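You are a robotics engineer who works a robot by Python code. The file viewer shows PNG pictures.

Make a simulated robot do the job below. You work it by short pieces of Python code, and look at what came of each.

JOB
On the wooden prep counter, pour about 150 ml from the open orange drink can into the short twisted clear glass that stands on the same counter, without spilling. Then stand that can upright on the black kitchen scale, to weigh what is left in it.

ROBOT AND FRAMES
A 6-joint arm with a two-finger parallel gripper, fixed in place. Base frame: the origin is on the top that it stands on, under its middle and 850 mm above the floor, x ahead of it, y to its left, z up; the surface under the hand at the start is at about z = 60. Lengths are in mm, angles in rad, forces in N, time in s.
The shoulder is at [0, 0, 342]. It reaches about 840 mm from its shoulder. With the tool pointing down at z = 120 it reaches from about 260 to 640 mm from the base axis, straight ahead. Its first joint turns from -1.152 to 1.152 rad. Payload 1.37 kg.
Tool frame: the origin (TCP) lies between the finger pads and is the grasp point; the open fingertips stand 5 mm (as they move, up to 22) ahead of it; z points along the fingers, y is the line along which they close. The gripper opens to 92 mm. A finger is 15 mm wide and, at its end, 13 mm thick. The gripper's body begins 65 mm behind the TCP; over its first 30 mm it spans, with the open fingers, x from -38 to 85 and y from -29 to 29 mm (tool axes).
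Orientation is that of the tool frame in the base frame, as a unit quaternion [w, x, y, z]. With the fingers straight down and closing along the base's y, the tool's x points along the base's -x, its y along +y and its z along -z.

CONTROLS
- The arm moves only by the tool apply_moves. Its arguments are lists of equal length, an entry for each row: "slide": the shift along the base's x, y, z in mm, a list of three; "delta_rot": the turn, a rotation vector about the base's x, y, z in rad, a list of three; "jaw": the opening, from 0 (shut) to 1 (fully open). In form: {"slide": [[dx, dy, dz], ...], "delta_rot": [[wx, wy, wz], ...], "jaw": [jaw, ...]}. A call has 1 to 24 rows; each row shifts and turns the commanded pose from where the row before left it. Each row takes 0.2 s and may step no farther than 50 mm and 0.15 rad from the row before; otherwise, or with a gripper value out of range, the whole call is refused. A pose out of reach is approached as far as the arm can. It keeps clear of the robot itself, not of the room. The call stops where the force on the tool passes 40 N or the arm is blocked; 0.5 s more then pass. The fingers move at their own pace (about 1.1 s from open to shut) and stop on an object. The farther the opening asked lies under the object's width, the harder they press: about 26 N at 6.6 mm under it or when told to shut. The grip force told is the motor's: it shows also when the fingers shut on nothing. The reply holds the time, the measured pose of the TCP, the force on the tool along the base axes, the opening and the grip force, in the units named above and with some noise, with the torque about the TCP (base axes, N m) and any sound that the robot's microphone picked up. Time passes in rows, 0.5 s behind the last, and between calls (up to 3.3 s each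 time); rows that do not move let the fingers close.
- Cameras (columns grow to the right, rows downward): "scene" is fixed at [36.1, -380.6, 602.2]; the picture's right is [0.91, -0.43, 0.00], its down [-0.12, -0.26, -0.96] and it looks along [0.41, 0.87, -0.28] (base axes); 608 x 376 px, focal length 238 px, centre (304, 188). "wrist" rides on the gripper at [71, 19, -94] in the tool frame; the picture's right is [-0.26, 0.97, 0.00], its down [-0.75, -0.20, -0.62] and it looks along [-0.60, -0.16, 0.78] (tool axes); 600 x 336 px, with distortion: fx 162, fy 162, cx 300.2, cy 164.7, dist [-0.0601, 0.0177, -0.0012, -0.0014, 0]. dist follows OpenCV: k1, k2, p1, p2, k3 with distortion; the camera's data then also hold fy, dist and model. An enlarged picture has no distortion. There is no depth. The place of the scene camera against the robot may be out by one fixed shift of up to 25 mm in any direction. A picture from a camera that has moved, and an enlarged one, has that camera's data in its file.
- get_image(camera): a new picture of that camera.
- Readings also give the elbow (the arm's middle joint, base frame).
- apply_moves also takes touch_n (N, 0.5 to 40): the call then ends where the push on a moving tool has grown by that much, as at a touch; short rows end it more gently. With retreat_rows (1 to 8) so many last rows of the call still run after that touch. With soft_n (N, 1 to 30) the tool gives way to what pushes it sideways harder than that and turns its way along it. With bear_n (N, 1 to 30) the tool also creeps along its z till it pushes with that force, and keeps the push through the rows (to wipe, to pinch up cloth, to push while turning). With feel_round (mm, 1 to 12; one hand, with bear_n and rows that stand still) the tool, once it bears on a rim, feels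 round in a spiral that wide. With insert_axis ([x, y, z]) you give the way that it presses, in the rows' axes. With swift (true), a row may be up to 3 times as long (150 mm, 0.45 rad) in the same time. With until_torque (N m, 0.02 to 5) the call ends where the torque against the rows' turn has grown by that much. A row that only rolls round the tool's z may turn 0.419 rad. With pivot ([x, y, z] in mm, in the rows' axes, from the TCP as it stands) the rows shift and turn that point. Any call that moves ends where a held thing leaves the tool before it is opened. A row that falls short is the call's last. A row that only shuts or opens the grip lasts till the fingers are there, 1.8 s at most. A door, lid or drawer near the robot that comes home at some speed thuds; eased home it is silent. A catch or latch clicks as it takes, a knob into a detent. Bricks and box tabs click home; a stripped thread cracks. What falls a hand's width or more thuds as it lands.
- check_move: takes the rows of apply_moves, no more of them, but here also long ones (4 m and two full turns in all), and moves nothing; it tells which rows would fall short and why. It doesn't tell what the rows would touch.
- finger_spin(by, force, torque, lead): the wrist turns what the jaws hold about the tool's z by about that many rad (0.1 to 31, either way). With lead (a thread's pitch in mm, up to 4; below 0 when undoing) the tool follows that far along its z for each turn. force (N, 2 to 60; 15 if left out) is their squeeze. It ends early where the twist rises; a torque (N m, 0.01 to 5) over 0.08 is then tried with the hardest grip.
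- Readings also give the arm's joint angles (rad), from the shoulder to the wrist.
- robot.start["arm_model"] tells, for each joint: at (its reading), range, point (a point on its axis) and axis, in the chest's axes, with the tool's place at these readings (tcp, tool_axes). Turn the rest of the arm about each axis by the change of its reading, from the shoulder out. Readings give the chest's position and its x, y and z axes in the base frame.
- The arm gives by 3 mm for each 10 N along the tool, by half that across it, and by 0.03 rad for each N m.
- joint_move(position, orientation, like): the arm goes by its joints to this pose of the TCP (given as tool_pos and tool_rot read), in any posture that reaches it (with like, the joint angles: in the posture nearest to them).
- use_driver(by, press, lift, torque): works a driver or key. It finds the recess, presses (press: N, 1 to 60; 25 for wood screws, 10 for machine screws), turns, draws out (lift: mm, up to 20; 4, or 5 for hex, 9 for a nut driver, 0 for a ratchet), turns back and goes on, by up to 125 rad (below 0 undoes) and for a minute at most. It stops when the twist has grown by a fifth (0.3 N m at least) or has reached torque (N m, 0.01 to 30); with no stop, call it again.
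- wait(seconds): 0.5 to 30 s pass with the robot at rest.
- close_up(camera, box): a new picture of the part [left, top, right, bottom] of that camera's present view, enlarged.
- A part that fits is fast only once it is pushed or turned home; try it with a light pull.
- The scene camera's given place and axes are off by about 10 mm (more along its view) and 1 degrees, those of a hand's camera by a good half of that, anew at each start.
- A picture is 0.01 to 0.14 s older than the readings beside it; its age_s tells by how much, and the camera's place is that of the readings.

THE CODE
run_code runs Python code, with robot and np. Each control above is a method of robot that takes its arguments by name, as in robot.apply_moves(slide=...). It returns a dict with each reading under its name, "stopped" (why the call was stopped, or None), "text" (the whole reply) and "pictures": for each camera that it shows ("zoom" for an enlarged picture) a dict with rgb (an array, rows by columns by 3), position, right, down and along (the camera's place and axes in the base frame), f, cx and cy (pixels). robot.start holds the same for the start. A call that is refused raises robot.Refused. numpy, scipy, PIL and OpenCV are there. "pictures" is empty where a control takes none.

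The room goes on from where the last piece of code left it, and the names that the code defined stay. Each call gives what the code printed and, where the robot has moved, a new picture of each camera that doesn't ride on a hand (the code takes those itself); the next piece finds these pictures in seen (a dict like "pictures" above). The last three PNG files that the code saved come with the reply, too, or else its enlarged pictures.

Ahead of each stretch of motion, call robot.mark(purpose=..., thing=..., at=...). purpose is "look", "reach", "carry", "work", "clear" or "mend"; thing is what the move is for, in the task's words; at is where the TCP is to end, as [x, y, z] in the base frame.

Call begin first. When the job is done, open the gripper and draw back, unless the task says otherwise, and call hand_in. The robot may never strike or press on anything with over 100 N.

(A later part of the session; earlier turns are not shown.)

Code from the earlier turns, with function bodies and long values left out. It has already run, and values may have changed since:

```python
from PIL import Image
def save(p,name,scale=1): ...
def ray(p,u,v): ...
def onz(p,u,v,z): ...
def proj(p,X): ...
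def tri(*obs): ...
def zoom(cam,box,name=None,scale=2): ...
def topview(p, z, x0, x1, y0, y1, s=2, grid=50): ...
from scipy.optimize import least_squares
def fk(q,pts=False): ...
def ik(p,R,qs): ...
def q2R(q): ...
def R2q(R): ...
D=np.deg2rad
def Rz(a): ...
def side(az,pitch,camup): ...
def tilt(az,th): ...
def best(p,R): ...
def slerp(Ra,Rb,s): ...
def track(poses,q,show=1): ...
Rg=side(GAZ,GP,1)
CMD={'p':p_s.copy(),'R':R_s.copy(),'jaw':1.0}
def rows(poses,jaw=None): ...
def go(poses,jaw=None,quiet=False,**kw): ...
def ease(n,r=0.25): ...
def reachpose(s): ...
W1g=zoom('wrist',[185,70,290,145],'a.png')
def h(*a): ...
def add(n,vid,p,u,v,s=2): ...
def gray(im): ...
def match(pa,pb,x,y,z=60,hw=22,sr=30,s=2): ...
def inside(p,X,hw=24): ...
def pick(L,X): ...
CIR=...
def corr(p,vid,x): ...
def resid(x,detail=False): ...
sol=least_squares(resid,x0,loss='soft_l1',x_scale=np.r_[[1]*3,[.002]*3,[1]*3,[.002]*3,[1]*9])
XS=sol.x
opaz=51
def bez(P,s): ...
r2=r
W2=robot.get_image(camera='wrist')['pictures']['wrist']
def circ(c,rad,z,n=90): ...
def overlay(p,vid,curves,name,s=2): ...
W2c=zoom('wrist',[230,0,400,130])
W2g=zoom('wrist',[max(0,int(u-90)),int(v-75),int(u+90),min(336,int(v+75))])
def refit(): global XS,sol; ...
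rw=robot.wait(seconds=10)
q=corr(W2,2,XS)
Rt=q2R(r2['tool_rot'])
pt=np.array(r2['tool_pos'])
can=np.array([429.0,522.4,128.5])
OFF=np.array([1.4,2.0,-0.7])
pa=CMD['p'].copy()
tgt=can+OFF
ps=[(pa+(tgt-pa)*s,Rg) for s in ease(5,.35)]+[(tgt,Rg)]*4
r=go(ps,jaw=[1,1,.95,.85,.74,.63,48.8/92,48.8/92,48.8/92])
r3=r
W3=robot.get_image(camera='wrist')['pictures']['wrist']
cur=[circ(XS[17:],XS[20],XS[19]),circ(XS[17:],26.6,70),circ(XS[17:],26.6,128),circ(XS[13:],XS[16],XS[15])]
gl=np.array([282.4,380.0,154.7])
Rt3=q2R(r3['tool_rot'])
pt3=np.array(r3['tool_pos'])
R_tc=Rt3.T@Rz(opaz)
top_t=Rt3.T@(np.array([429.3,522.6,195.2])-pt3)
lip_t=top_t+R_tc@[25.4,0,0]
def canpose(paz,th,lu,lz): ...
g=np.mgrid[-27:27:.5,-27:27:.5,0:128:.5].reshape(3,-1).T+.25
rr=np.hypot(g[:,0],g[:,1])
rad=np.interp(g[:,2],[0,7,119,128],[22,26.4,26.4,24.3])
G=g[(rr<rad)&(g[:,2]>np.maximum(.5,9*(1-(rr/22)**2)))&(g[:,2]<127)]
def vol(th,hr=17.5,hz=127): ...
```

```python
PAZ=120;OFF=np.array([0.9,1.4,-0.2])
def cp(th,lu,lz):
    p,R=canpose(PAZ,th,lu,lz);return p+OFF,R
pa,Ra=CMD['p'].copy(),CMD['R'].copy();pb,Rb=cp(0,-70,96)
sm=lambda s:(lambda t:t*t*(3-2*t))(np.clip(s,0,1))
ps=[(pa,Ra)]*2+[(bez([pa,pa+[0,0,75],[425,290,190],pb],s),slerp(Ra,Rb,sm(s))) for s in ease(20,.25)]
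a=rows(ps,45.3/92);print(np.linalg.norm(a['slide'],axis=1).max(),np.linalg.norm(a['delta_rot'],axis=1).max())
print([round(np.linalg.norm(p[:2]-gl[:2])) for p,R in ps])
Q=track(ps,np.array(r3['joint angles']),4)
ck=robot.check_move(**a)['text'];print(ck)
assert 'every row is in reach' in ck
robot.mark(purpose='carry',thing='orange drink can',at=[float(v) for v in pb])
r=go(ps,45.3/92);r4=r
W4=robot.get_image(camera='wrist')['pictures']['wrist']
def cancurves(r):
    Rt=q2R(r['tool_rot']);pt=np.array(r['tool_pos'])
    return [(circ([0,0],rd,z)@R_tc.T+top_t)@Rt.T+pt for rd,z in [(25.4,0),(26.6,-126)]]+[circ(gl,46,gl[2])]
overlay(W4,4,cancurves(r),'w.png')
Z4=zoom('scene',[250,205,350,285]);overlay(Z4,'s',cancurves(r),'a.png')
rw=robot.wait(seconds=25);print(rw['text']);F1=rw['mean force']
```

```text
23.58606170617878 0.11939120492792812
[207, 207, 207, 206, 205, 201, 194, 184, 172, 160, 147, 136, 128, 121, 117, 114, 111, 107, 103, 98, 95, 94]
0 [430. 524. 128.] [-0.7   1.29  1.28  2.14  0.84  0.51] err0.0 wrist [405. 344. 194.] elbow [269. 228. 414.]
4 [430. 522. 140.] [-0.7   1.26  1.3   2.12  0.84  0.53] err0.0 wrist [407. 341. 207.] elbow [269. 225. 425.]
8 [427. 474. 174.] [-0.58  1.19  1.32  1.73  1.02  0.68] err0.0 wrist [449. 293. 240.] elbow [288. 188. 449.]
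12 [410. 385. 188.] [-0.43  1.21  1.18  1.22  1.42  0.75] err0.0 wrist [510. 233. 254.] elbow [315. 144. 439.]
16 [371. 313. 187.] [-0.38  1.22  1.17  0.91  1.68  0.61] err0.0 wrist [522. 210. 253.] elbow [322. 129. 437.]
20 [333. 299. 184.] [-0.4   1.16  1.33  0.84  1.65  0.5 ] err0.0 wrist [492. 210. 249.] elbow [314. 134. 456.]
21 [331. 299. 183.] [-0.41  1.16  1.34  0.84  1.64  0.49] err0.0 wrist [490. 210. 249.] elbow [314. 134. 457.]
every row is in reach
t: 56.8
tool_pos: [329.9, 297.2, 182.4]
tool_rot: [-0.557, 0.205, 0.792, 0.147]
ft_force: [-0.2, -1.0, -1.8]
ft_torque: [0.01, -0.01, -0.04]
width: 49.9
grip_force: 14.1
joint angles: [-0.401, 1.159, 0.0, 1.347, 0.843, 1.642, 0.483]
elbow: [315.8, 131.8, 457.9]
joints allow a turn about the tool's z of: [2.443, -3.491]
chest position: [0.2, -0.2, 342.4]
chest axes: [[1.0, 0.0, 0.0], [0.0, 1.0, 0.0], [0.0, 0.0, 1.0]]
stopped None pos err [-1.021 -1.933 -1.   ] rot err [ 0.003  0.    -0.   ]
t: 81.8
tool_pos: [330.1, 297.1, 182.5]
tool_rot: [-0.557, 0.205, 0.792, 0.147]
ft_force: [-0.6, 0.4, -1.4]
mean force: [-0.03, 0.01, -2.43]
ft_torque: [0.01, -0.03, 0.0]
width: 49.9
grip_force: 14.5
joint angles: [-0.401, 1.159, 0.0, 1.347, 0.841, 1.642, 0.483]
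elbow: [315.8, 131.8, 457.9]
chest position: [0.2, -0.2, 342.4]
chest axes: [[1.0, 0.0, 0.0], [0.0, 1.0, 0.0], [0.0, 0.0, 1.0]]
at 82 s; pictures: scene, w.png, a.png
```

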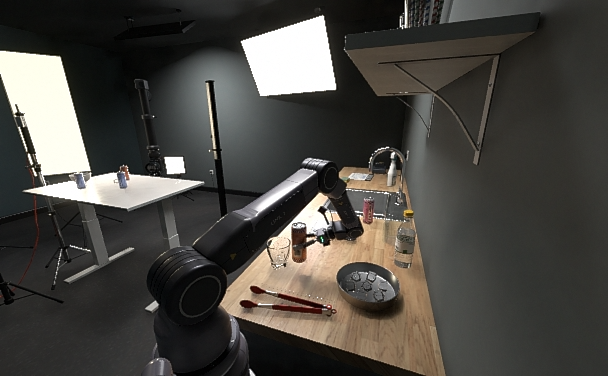

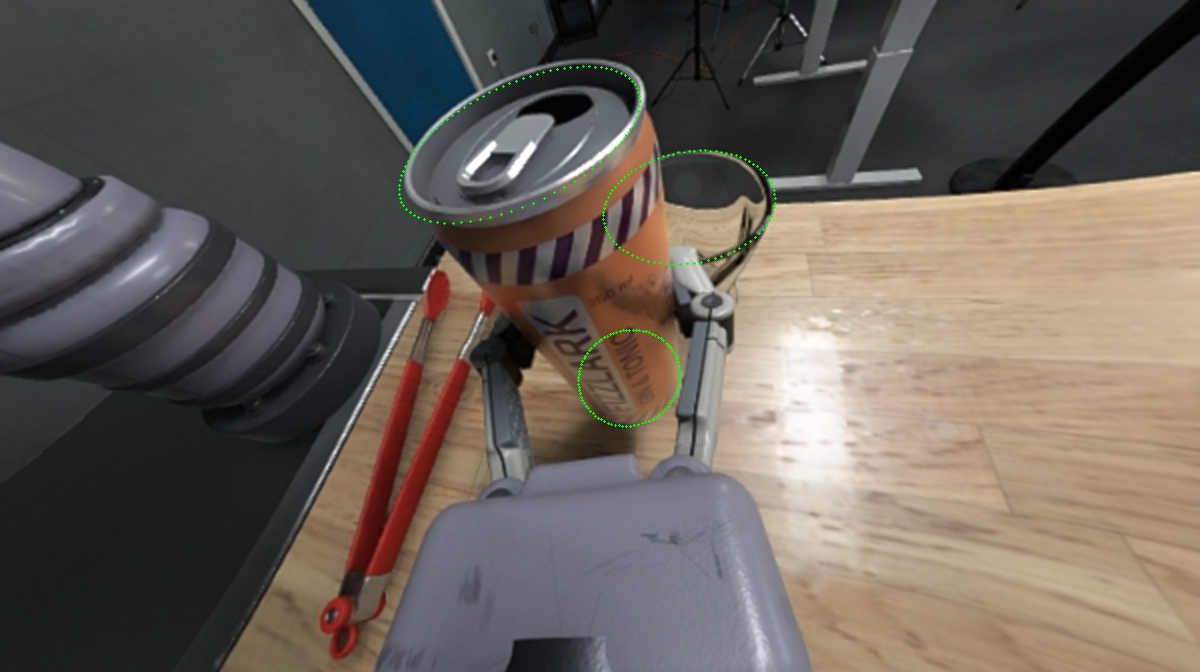

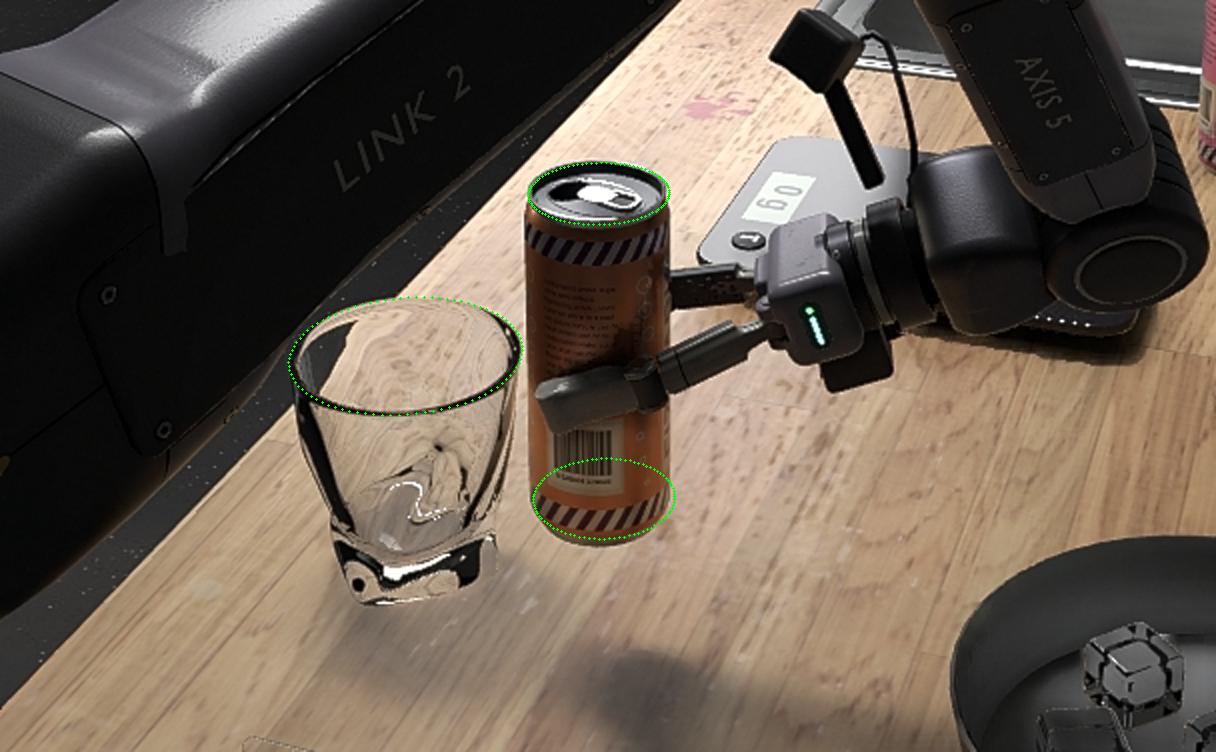

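```python
from scipy.interpolate import PchipInterpolator as Pc
TH=[0,15,30,40,55,65,73,80,88]
LU=Pc(TH,[-70,-44,-23,-16,-13,-12,-12,-12,-12]);LZ=Pc(TH,[96,84,67,54,38,29,24,20,17])
def pour(th): return cp(th,float(LU(th)),float(LZ(th)))
canpts=np.vstack([circ([0,0],26.7,z,48) for z in np.arange(-134,1,2.)])@R_tc.T+top_t
fin=np.array([[x,s*y,z] for x in(-8,0,8) for s in(-1,1) for y in(25,32,40) for z in np.arange(-20,22,4)]+[[x,s*y,z] for x in(-11,0,11) for s in(-1,1) for y in(30,46) for z in np.arange(-65,-10,5)]+[[x,y,z] for x in(-38,0,40) for y in(-30,0,30) for z in(-65,-95)],float)
rim=circ(gl,45,gl[2],180)
from scipy.spatial.distance import cdist
for th in range(0,89,6):
    p,R=pour(th);p=p-OFF
    print(th,np.round(p),'can',round(cdist(canpts@R.T+p,rim).min(),1),'fin',round(cdist(fin@R.T+p,rim).min(),1),'low',round((canpts@R.T+p)[:,2].min()))
w=np.r_[1.2,3,4.3,4.8,4.8,4.6,4.4,4.2,4,3.8,3.7,3.6,3.4,3.2,3,2.8,2.6,2.4,2.1,1.9,1.7,1.5,1.2,.8]
ths=np.cumsum(w)*73/w.sum();print(ths)
ps=[pour(t) for t in ths];print(robot.check_move(**rows(ps))['text'])
```

```text
0 [330. 298. 184.] can 23.7 fin 25.7 low 117
6 [328. 301. 182.] can 22.2 fin 21.3 low 113
12 [326. 305. 181.] can 20.4 fin 18.0 low 110
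18 [324. 307. 180.] can 18.3 fin 13.8 low 108
24 [323. 310. 178.] can 15.3 fin 9.6 low 106
30 [322. 312. 176.] can 13.2 fin 5.6 low 105
36 [321. 313. 174.] can 11.6 fin 6.8 low 105
42 [322. 312. 173.] can 11.3 fin 10.8 low 106
48 [323. 310. 174.] can 11.5 fin 15.6 low 109
54 [324. 309. 175.] can 11.5 fin 19.6 low 114
60 [324. 308. 176.] can 11.2 fin 23.1 low 120
66 [324. 308. 179.] can 11.1 fin 26.2 low 127
72 [324. 308. 182.] can 11.9 fin 29.0 low 137
78 [324. 308. 186.] can 12.4 fin 31.3 low 147
84 [323. 310. 191.] can 13.5 fin 33.4 low 158
[ 1.2  4.2  8.5 13.3 18.1 22.7 27.1 31.3 35.3 39.1 42.8 46.4 49.8 53.
 56.  58.8 61.4 63.8 65.9 67.8 69.5 71.  72.2 73. ]
every row is in reach
at 82 s; pictures: scene
```

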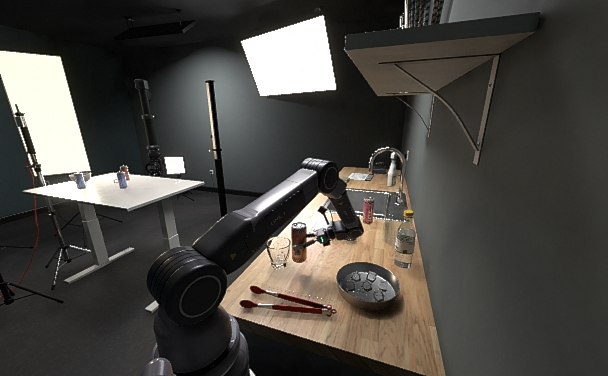

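```python
LZ=Pc(TH,[96,87,71,56,38,29,24,20,17])
ths=np.cumsum(w)*71/w.sum()
ps=[pour(t) for t in ths]
robot.mark(purpose='work',thing='pour from the orange drink can into the short twisted glass',at=[float(v) for v in ps[-1][0]])
r=go(ps);r5=r
Z5=zoom('scene',[255,222,325,277],'a.png')
W5=robot.get_image(camera='wrist')['pictures']['wrist'];save(W5,'w.png',2)
def cantilt(r): return np.degrees(np.arccos((q2R(r['tool_rot'])@R_tc)[2,2]))
for s_ in (1.5,):
    rw=robot.wait(seconds=s_);print(rw['t'],rw['mean force'],cantilt(rw))
Z5b=zoom('scene',[255,222,325,277],'b.png')
```

```text
t: 86.9
tool_pos: [323.2, 307.9, 181.4]
tool_rot: [-0.121, 0.404, 0.88, -0.219]
ft_force: [-0.1, 0.4, -1.7]
ft_torque: [0.03, 0.0, 0.01]
width: 49.9
grip_force: 14.2
joint angles: [-0.738, 0.97, 0.0, 1.346, 0.052, 1.332, 1.573]
elbow: [232.1, 210.1, 517.6]
joints allow a turn about the tool's z of: [1.396, -4.538]
chest position: [0.2, -0.2, 342.4]
chest axes: [[1.0, 0.0, 0.0], [0.0, 1.0, 0.0], [0.0, 0.0, 1.0]]
stopped None pos err [-1.994 -1.152 -0.122] rot err [0.003 0.002 0.001]
90.0 [0.0, -0.15, -1.64] 70.7169687393135
at 90 s; pictures: scene, a.png, w.png, b.png
```

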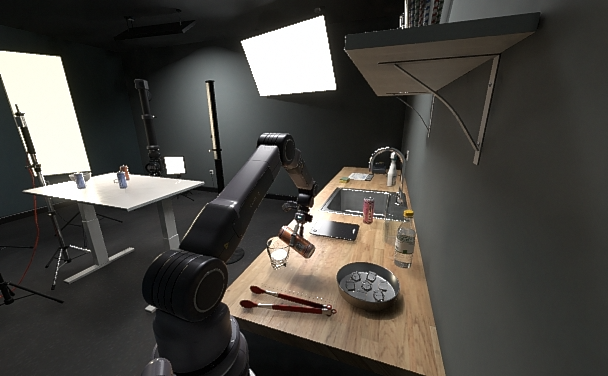

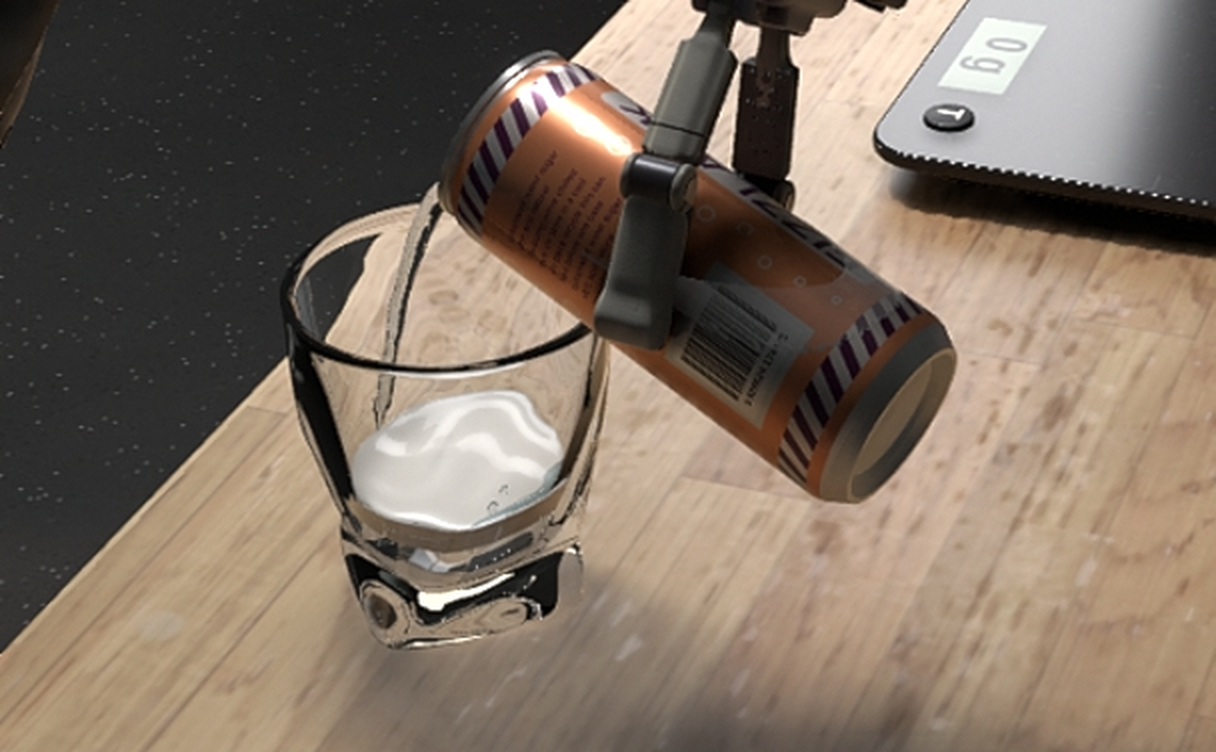

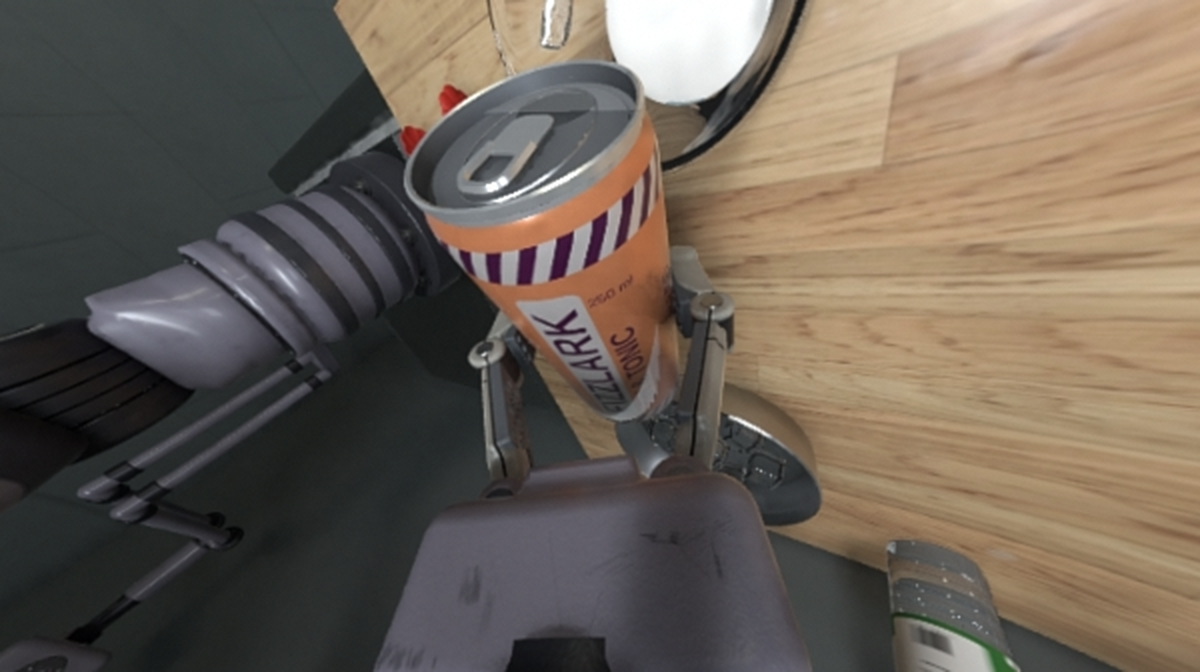

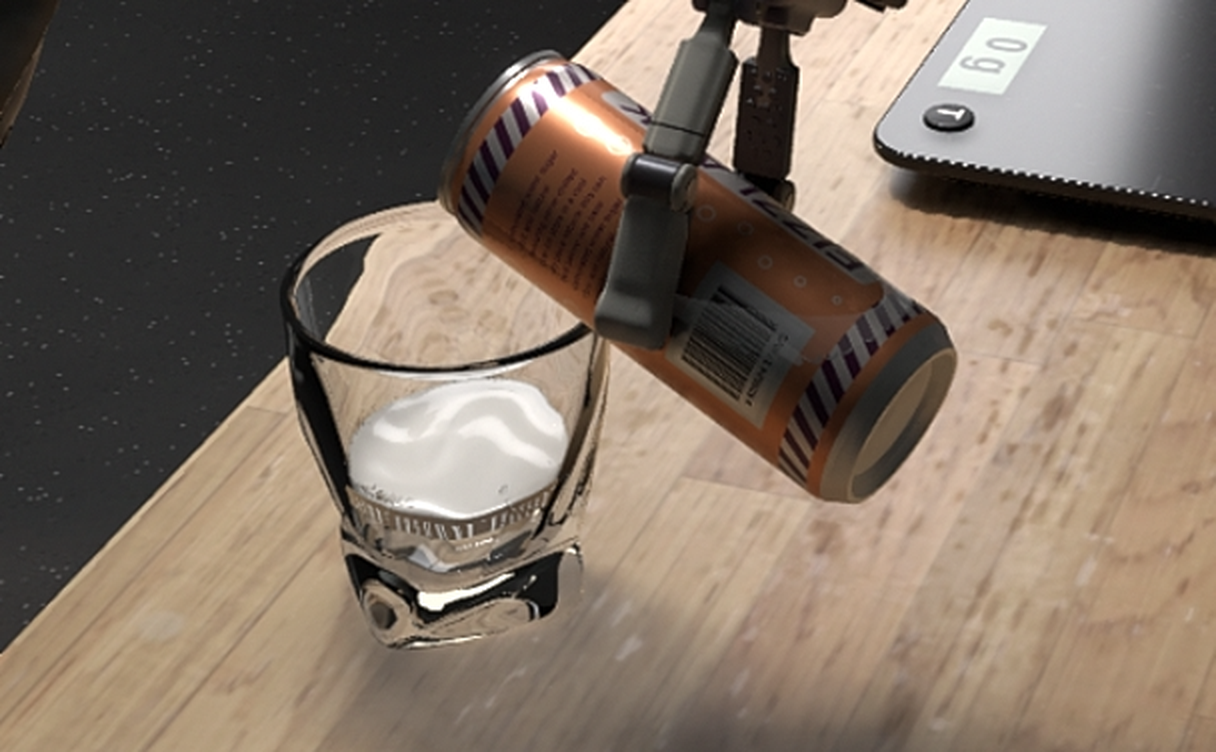

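```python
rw=robot.wait(seconds=20);F2=rw['mean force'];print(rw['t'],F2,cantilt(rw),'poured g',(F2[2]-F1[2])/9.81*1000, 'model left',vol(cantilt(rw)))
Z6=zoom('scene',[255,222,325,277],'a.png')
W6=robot.get_image(camera='wrist')['pictures']['wrist'];overlay(W6,6,cancurves(rw),'w.png')
# slip of the can in the hand
A=np.asarray(W4['rgb'])[20:220,190:380];B=np.asarray(W6['rgb'])[20:220,190:380]
Image.fromarray(np.hstack([A,B]).astype(np.uint8)).resize((1520,800),Image.LANCZOS).save('b.png')
```

```text
110.0 [-0.03, 0.05, -1.95] 70.7169687393135 poured g 48.92966360856271 model left 156.56325
at 110 s; pictures: scene, a.png, w.png, b.png
```

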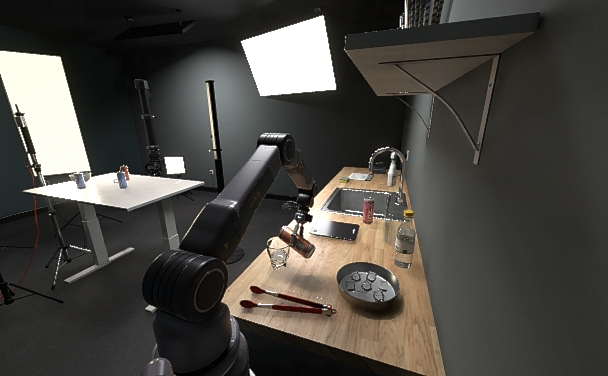

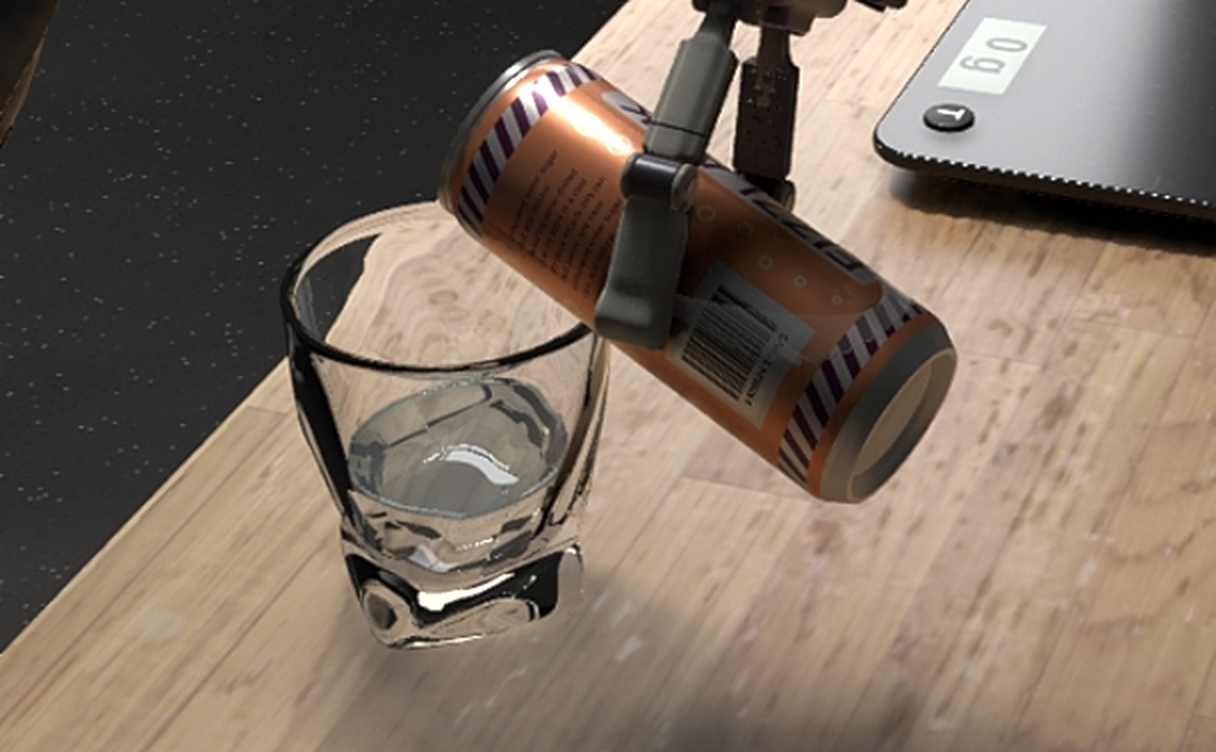

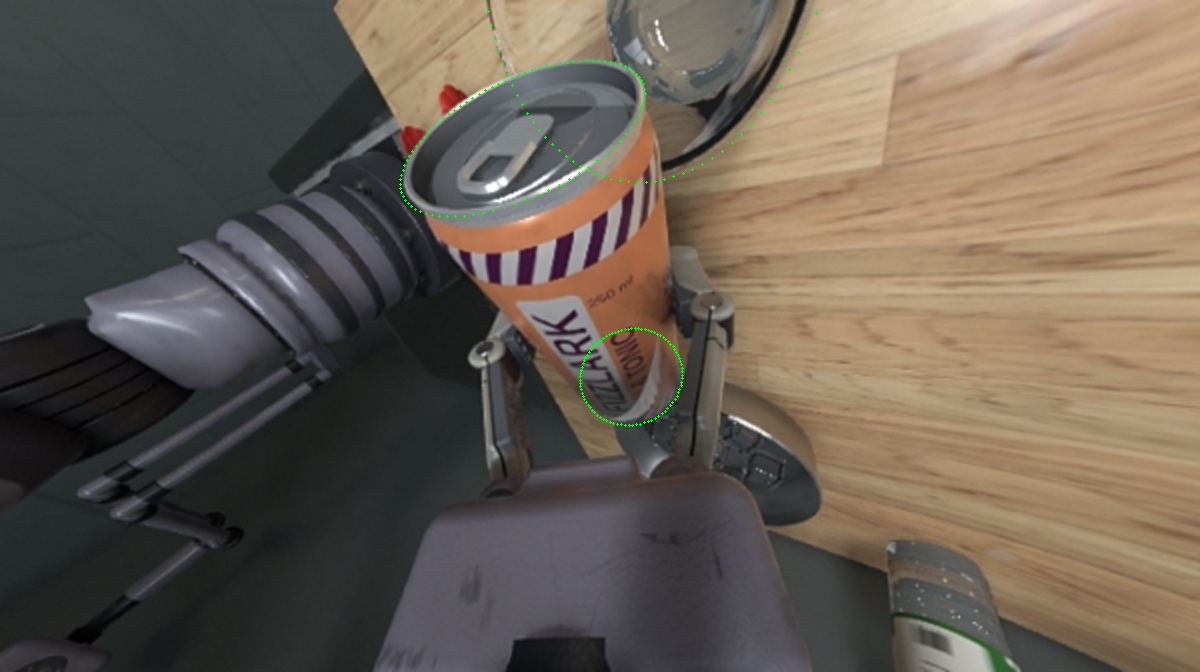

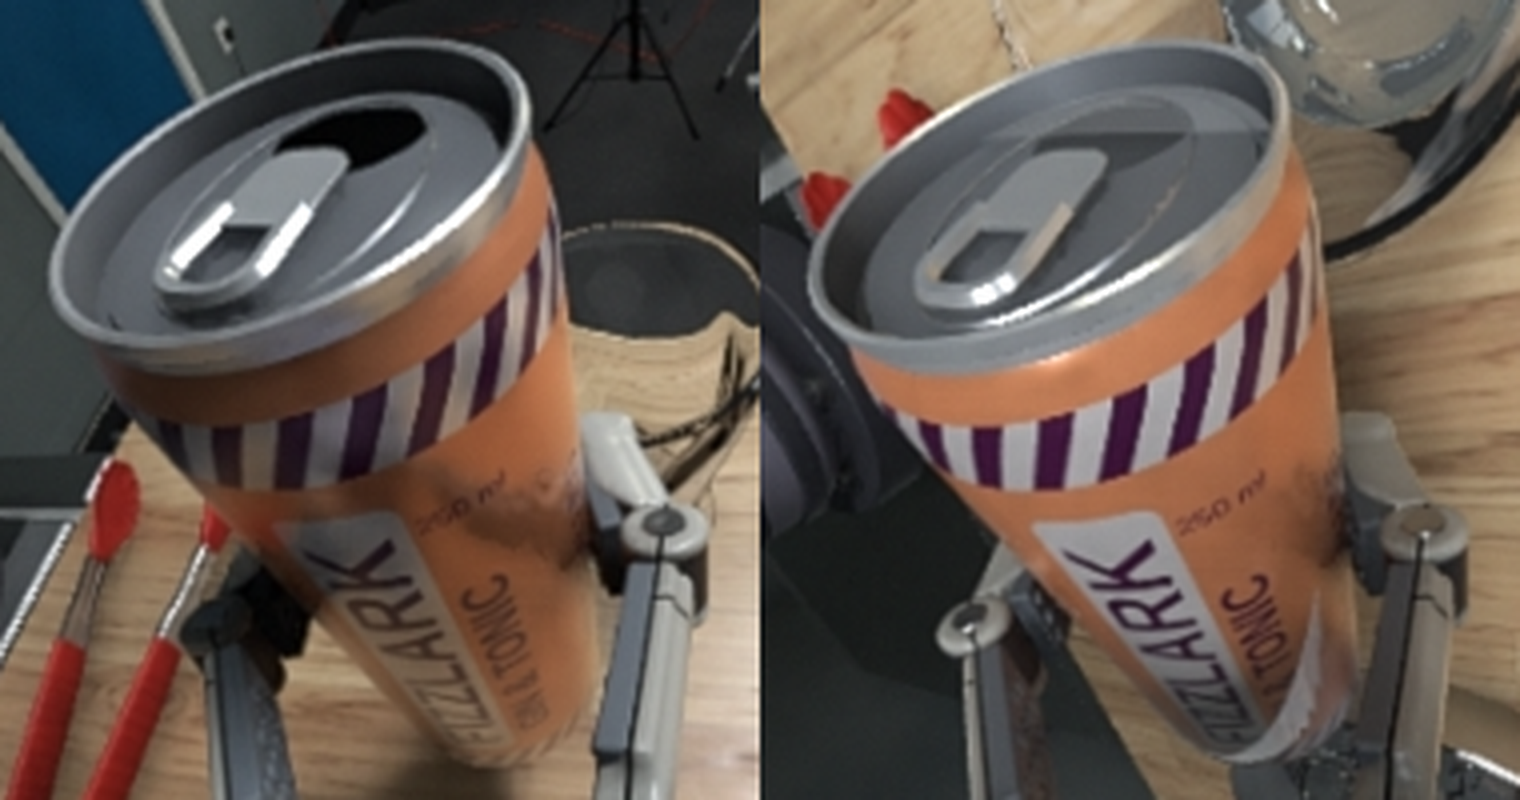

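```python
q=corr(Z6,'s',XS)
edge=h(350,462,360,430,400,398,440,384,490,378,535,390,562,412,568,440,550,475,510,505,460,518,410,510,368,490)
def area(P): return .5*abs(np.sum(P[:,0]*np.roll(P[:,1],1)-P[:,1]*np.roll(P[:,0],1)))
for z in (94,97,100,103,106):
    P=np.array([onz(q,a,b,z) for a,b in edge]);print(z,(P.max(0)+P.min(0))/2-gl,area(P))
def lidlevel(p,r,pts,depth=-7):
    q=corr(p,6,XS);Rt=q2R(r['tool_rot']);Rc=Rt@R_tc;c=np.array(r['tool_pos'])+Rt@top_t
    out=[]
    for u,v in pts:
        o,d=ray(q,u,v);o=Rc.T@(o-c);d=Rc.T@d;out.append(o+d*(depth-o[2])/d[2])
    return np.array(out)
print(lidlevel(W6,rw,[(190+(990-760)/4,20+133/4),(190+(1265-760)/4,20+133/4),(190+405/4,20+112/4)]))
for hr in (17.5,15,13,11): print(hr,[(t,round(vol(t,hr))) for t in (70.7,76,80,82,84,86,88)])
Zq=zoom('scene',[262,235,296,272],'a.png')
Image.fromarray(np.hstack([topview(corr(W1g,1,XS),80,230,335,328,433,7,10),topview(corr(Zq,'s',XS),101,230,335,328,433,7,10)])).save('b.png')
W6t=zoom('wrist',[195,20,335,115],'c.png')
```

```text
94 [  6.226  14.753 -60.7  ] 3218.017349964699
97 [  4.685  10.198 -57.7  ] 3180.115943845325
100 [  3.144   5.643 -54.7  ] 3142.4390608989925
103 [  1.603   1.088 -51.7  ] 3104.986701125672
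106 [  0.063  -3.466 -48.7  ] 3067.7588645253345
[[ 22.328  27.027  -7.   ]
 [ 18.967 -15.923  -7.   ]
 [ 24.683  -0.288  -7.   ]]
17.5 [(70.7, 157), (76, 120), (80, 92), (82, 79), (84, 66), (86, 53), (88, 41)]
15 [(70.7, 170), (76, 136), (80, 107), (82, 94), (84, 80), (86, 67), (88, 55)]
13 [(70.7, 180), (76, 148), (80, 120), (82, 106), (84, 92), (86, 79), (88, 66)]
11 [(70.7, 190), (76, 160), (80, 132), (82, 119), (84, 105), (86, 91), (88, 78)]
at 110 s; pictures: a.png, b.png, c.png
```

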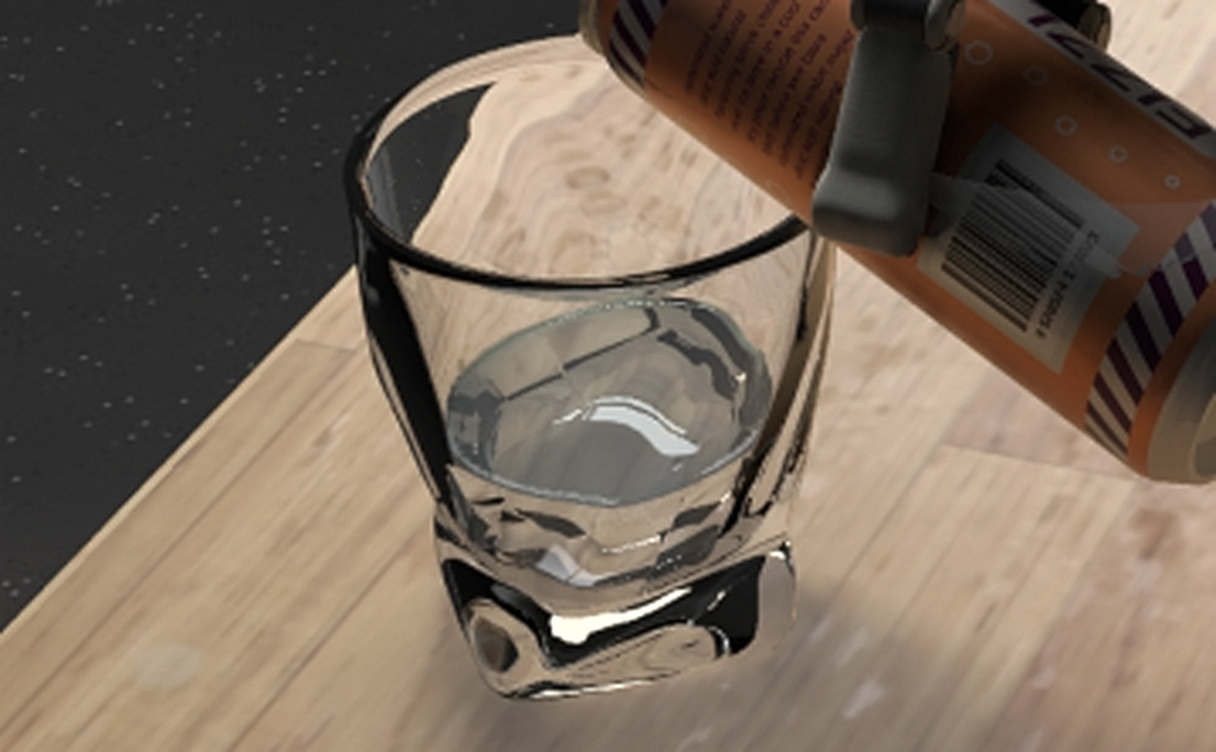

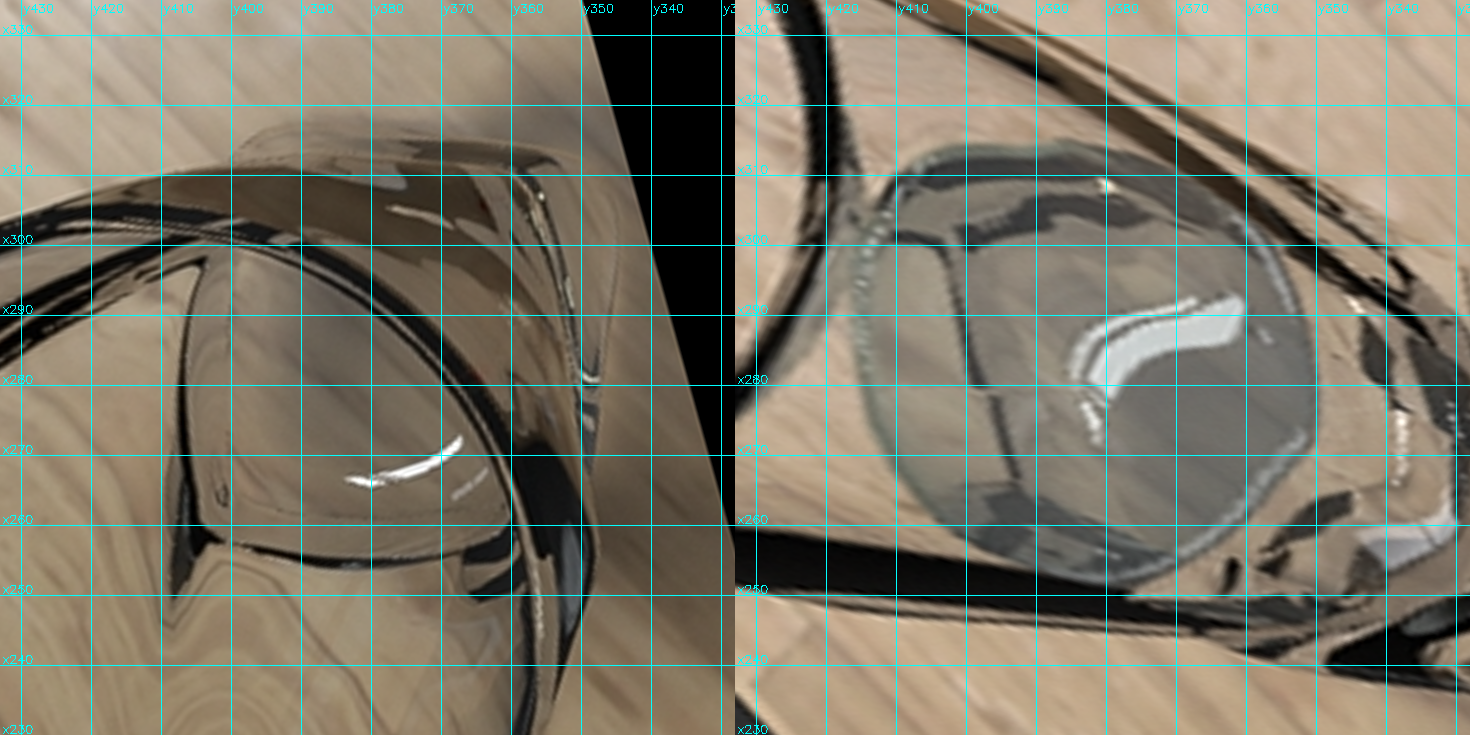

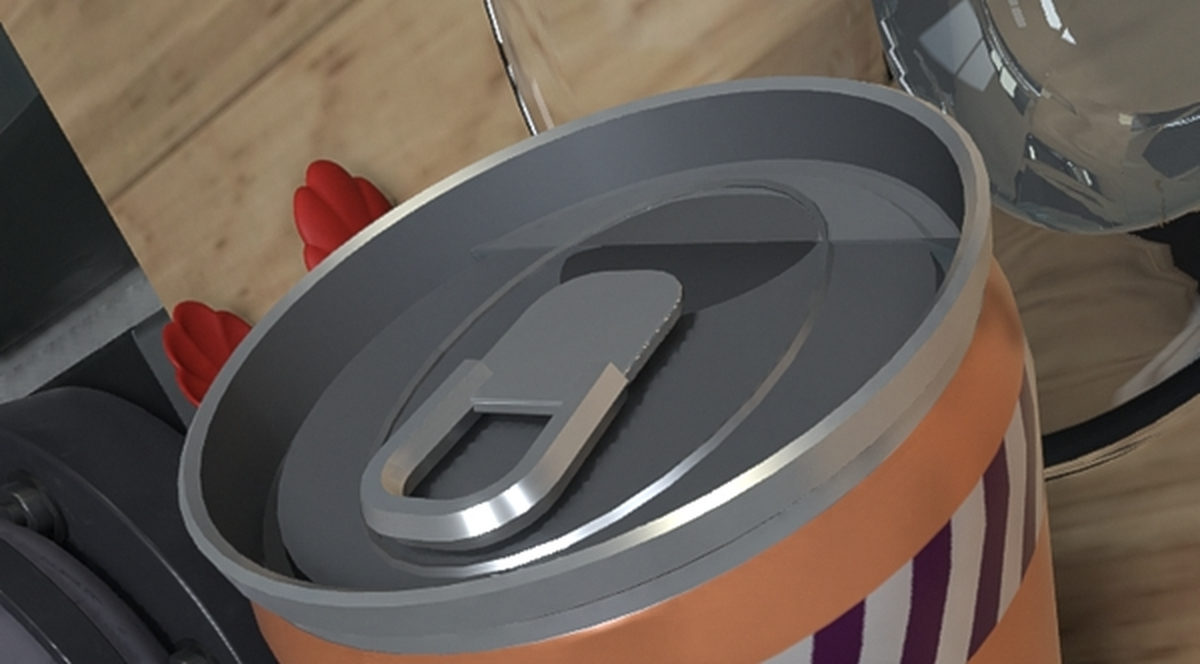

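```python
LU=Pc(TH,[-70,-44,-23,-16,-13,-12,-12,-14,-15])
ths=71+13*ease(22,.15)
ps=[pour(t) for t in ths]
robot.mark(purpose='work',thing='pour from the orange drink can into the short twisted glass',at=[float(v) for v in ps[-1][0]])
r=go(ps);r7=r
Z7=zoom('scene',[255,222,325,277],'a.png')
rw=robot.wait(seconds=3);print(rw['t'],rw['mean force'],cantilt(rw))
Z7b=zoom('scene',[255,222,325,277],'b.png')
rw=robot.wait(seconds=25);F3=rw['mean force'];print(rw['t'],F3,cantilt(rw),'poured g',(F3[2]-F1[2])/9.81*1000)
Zq2=zoom('scene',[262,235,296,272],'c.png')
```

```text
t: 114.5
tool_pos: [325.2, 307.9, 190.1]
tool_rot: [-0.032, 0.425, 0.86, -0.279]
ft_force: [-0.5, -0.2, -1.1]
ft_torque: [0.04, 0.03, 0.01]
width: 49.9
grip_force: 14.8
joint angles: [-0.805, 0.986, 0.0, 1.293, -0.106, 1.424, 1.77]
elbow: [219.4, 225.2, 514.7]
joints allow a turn about the tool's z of: [1.222, -4.712]
chest position: [0.2, -0.2, 342.4]
chest axes: [[1.0, 0.0, 0.0], [0.0, 1.0, 0.0], [0.0, 0.0, 1.0]]
stopped None pos err [-0.187 -0.818 -0.62 ] rot err [0.008 0.003 0.002]
118.5 [0.06, -0.21, -1.05] 83.51728336158335
143.4 [0.0, 0.0, -0.95] 83.51728336158335 poured g 150.8664627930683
at 143 s; pictures: scene, a.png, b.png, c.png
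```

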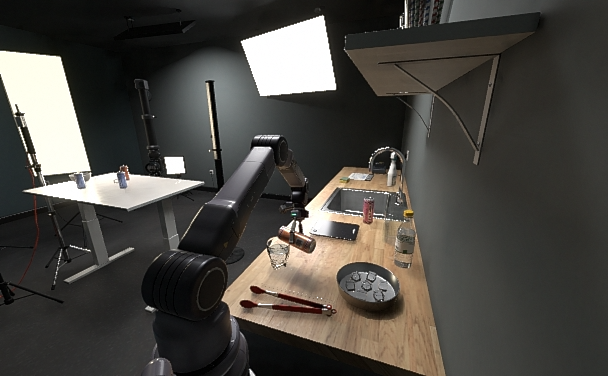

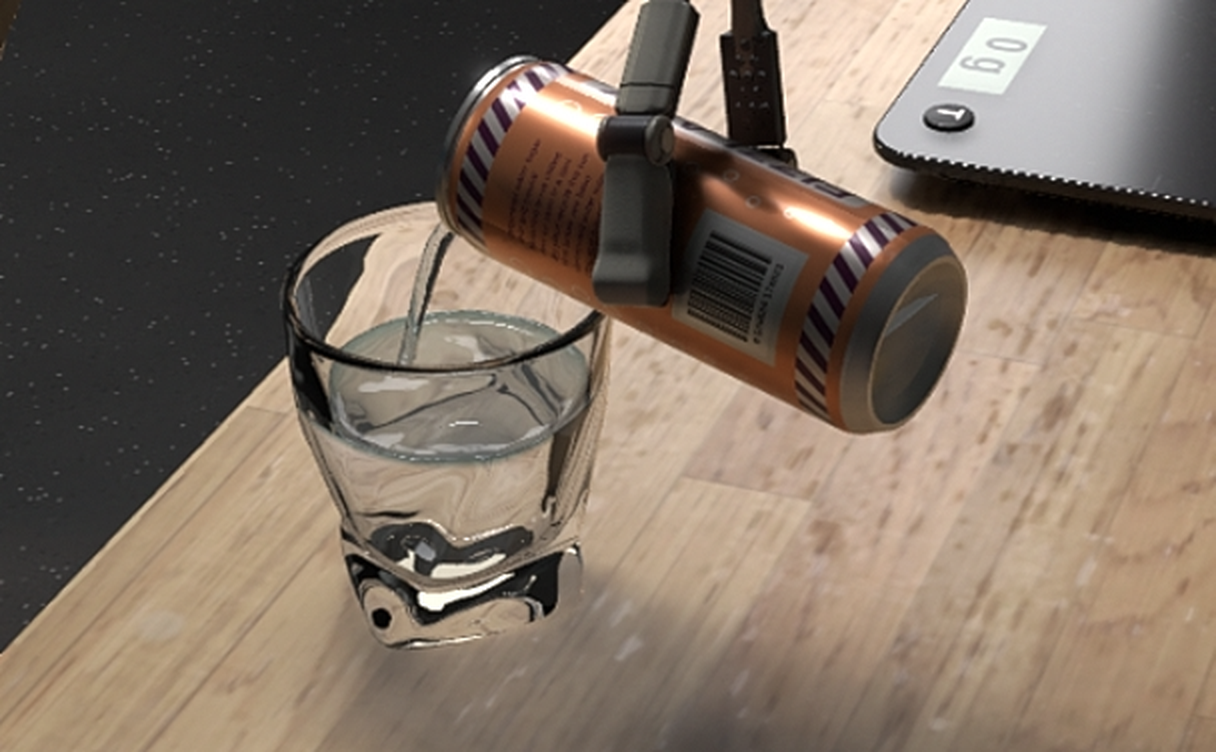

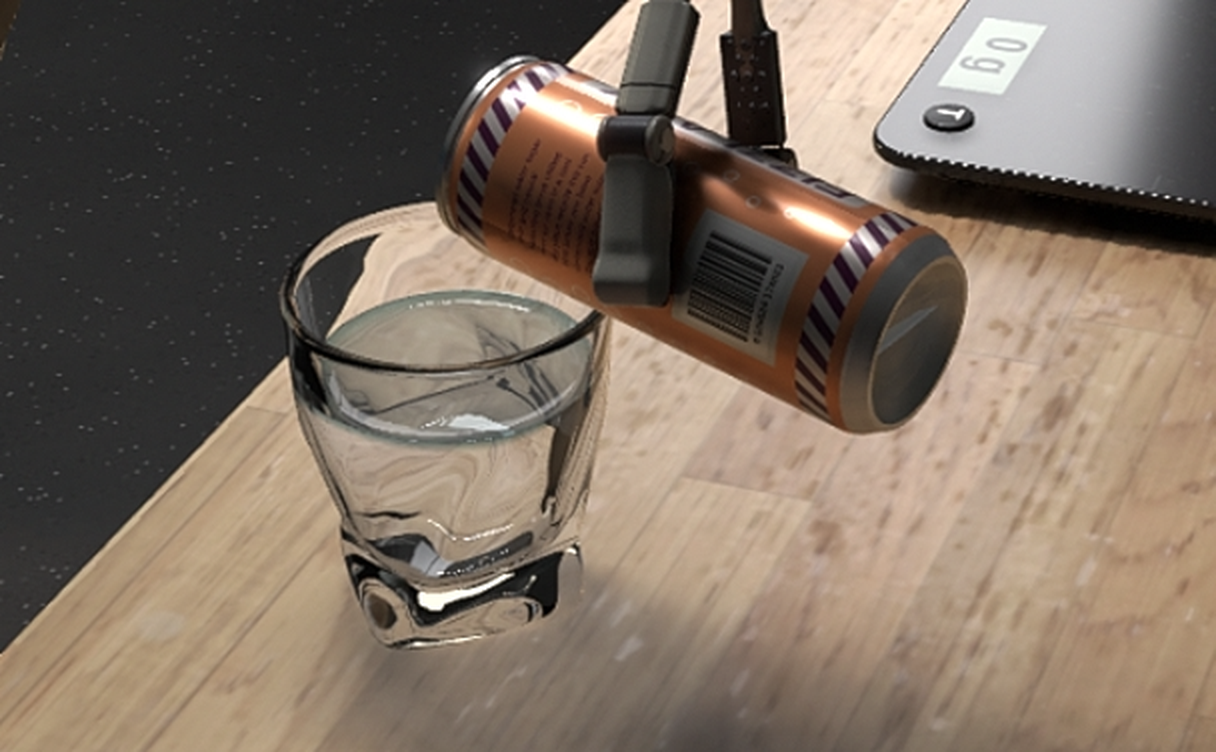

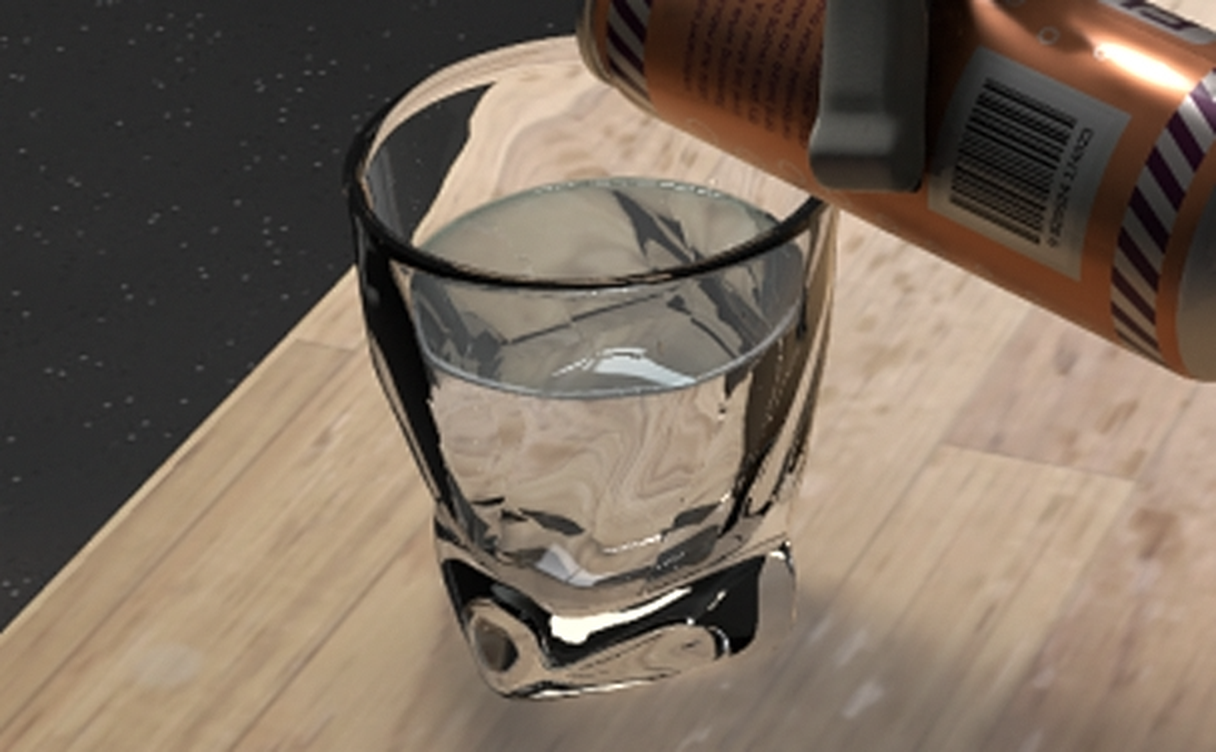

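```python
q=corr(Zq2,'s',XS)
edge=h(400,285,418,245,460,215,520,190,610,177,690,184,750,202,795,235,808,275,790,325,740,362,670,388,590,398,510,391,450,370,410,330)
for z in (122,125,128,131):
    P=np.array([onz(q,a,b,z) for a,b in edge]);print(z,(P.max(0)+P.min(0))/2-gl,area(P))
W8=robot.get_image(camera='wrist')['pictures']['wrist']
W8z=zoom('wrist',[200,0,440,120]);overlay(W8z,8,[circ(gl,39,127)]+cancurves(rw),'a.png')
Image.fromarray(np.hstack([topview(corr(W8z,1,XS),127,230,335,328,433,7,10),topview(q,127,230,335,328,433,7,10)])).save('b.png')
Z8=zoom('scene',[235,215,375,320],'c.png')
```

```text
122 [  3.609  10.203 -32.7  ] 4590.020894143745
125 [  1.995   5.411 -29.7  ] 4532.816057707489
128 [  0.381   0.619 -26.7  ] 4475.969928271741
131 [ -1.234  -4.173 -23.7  ] 4419.482505836582
at 143 s; pictures: a.png, b.png, c.png
```

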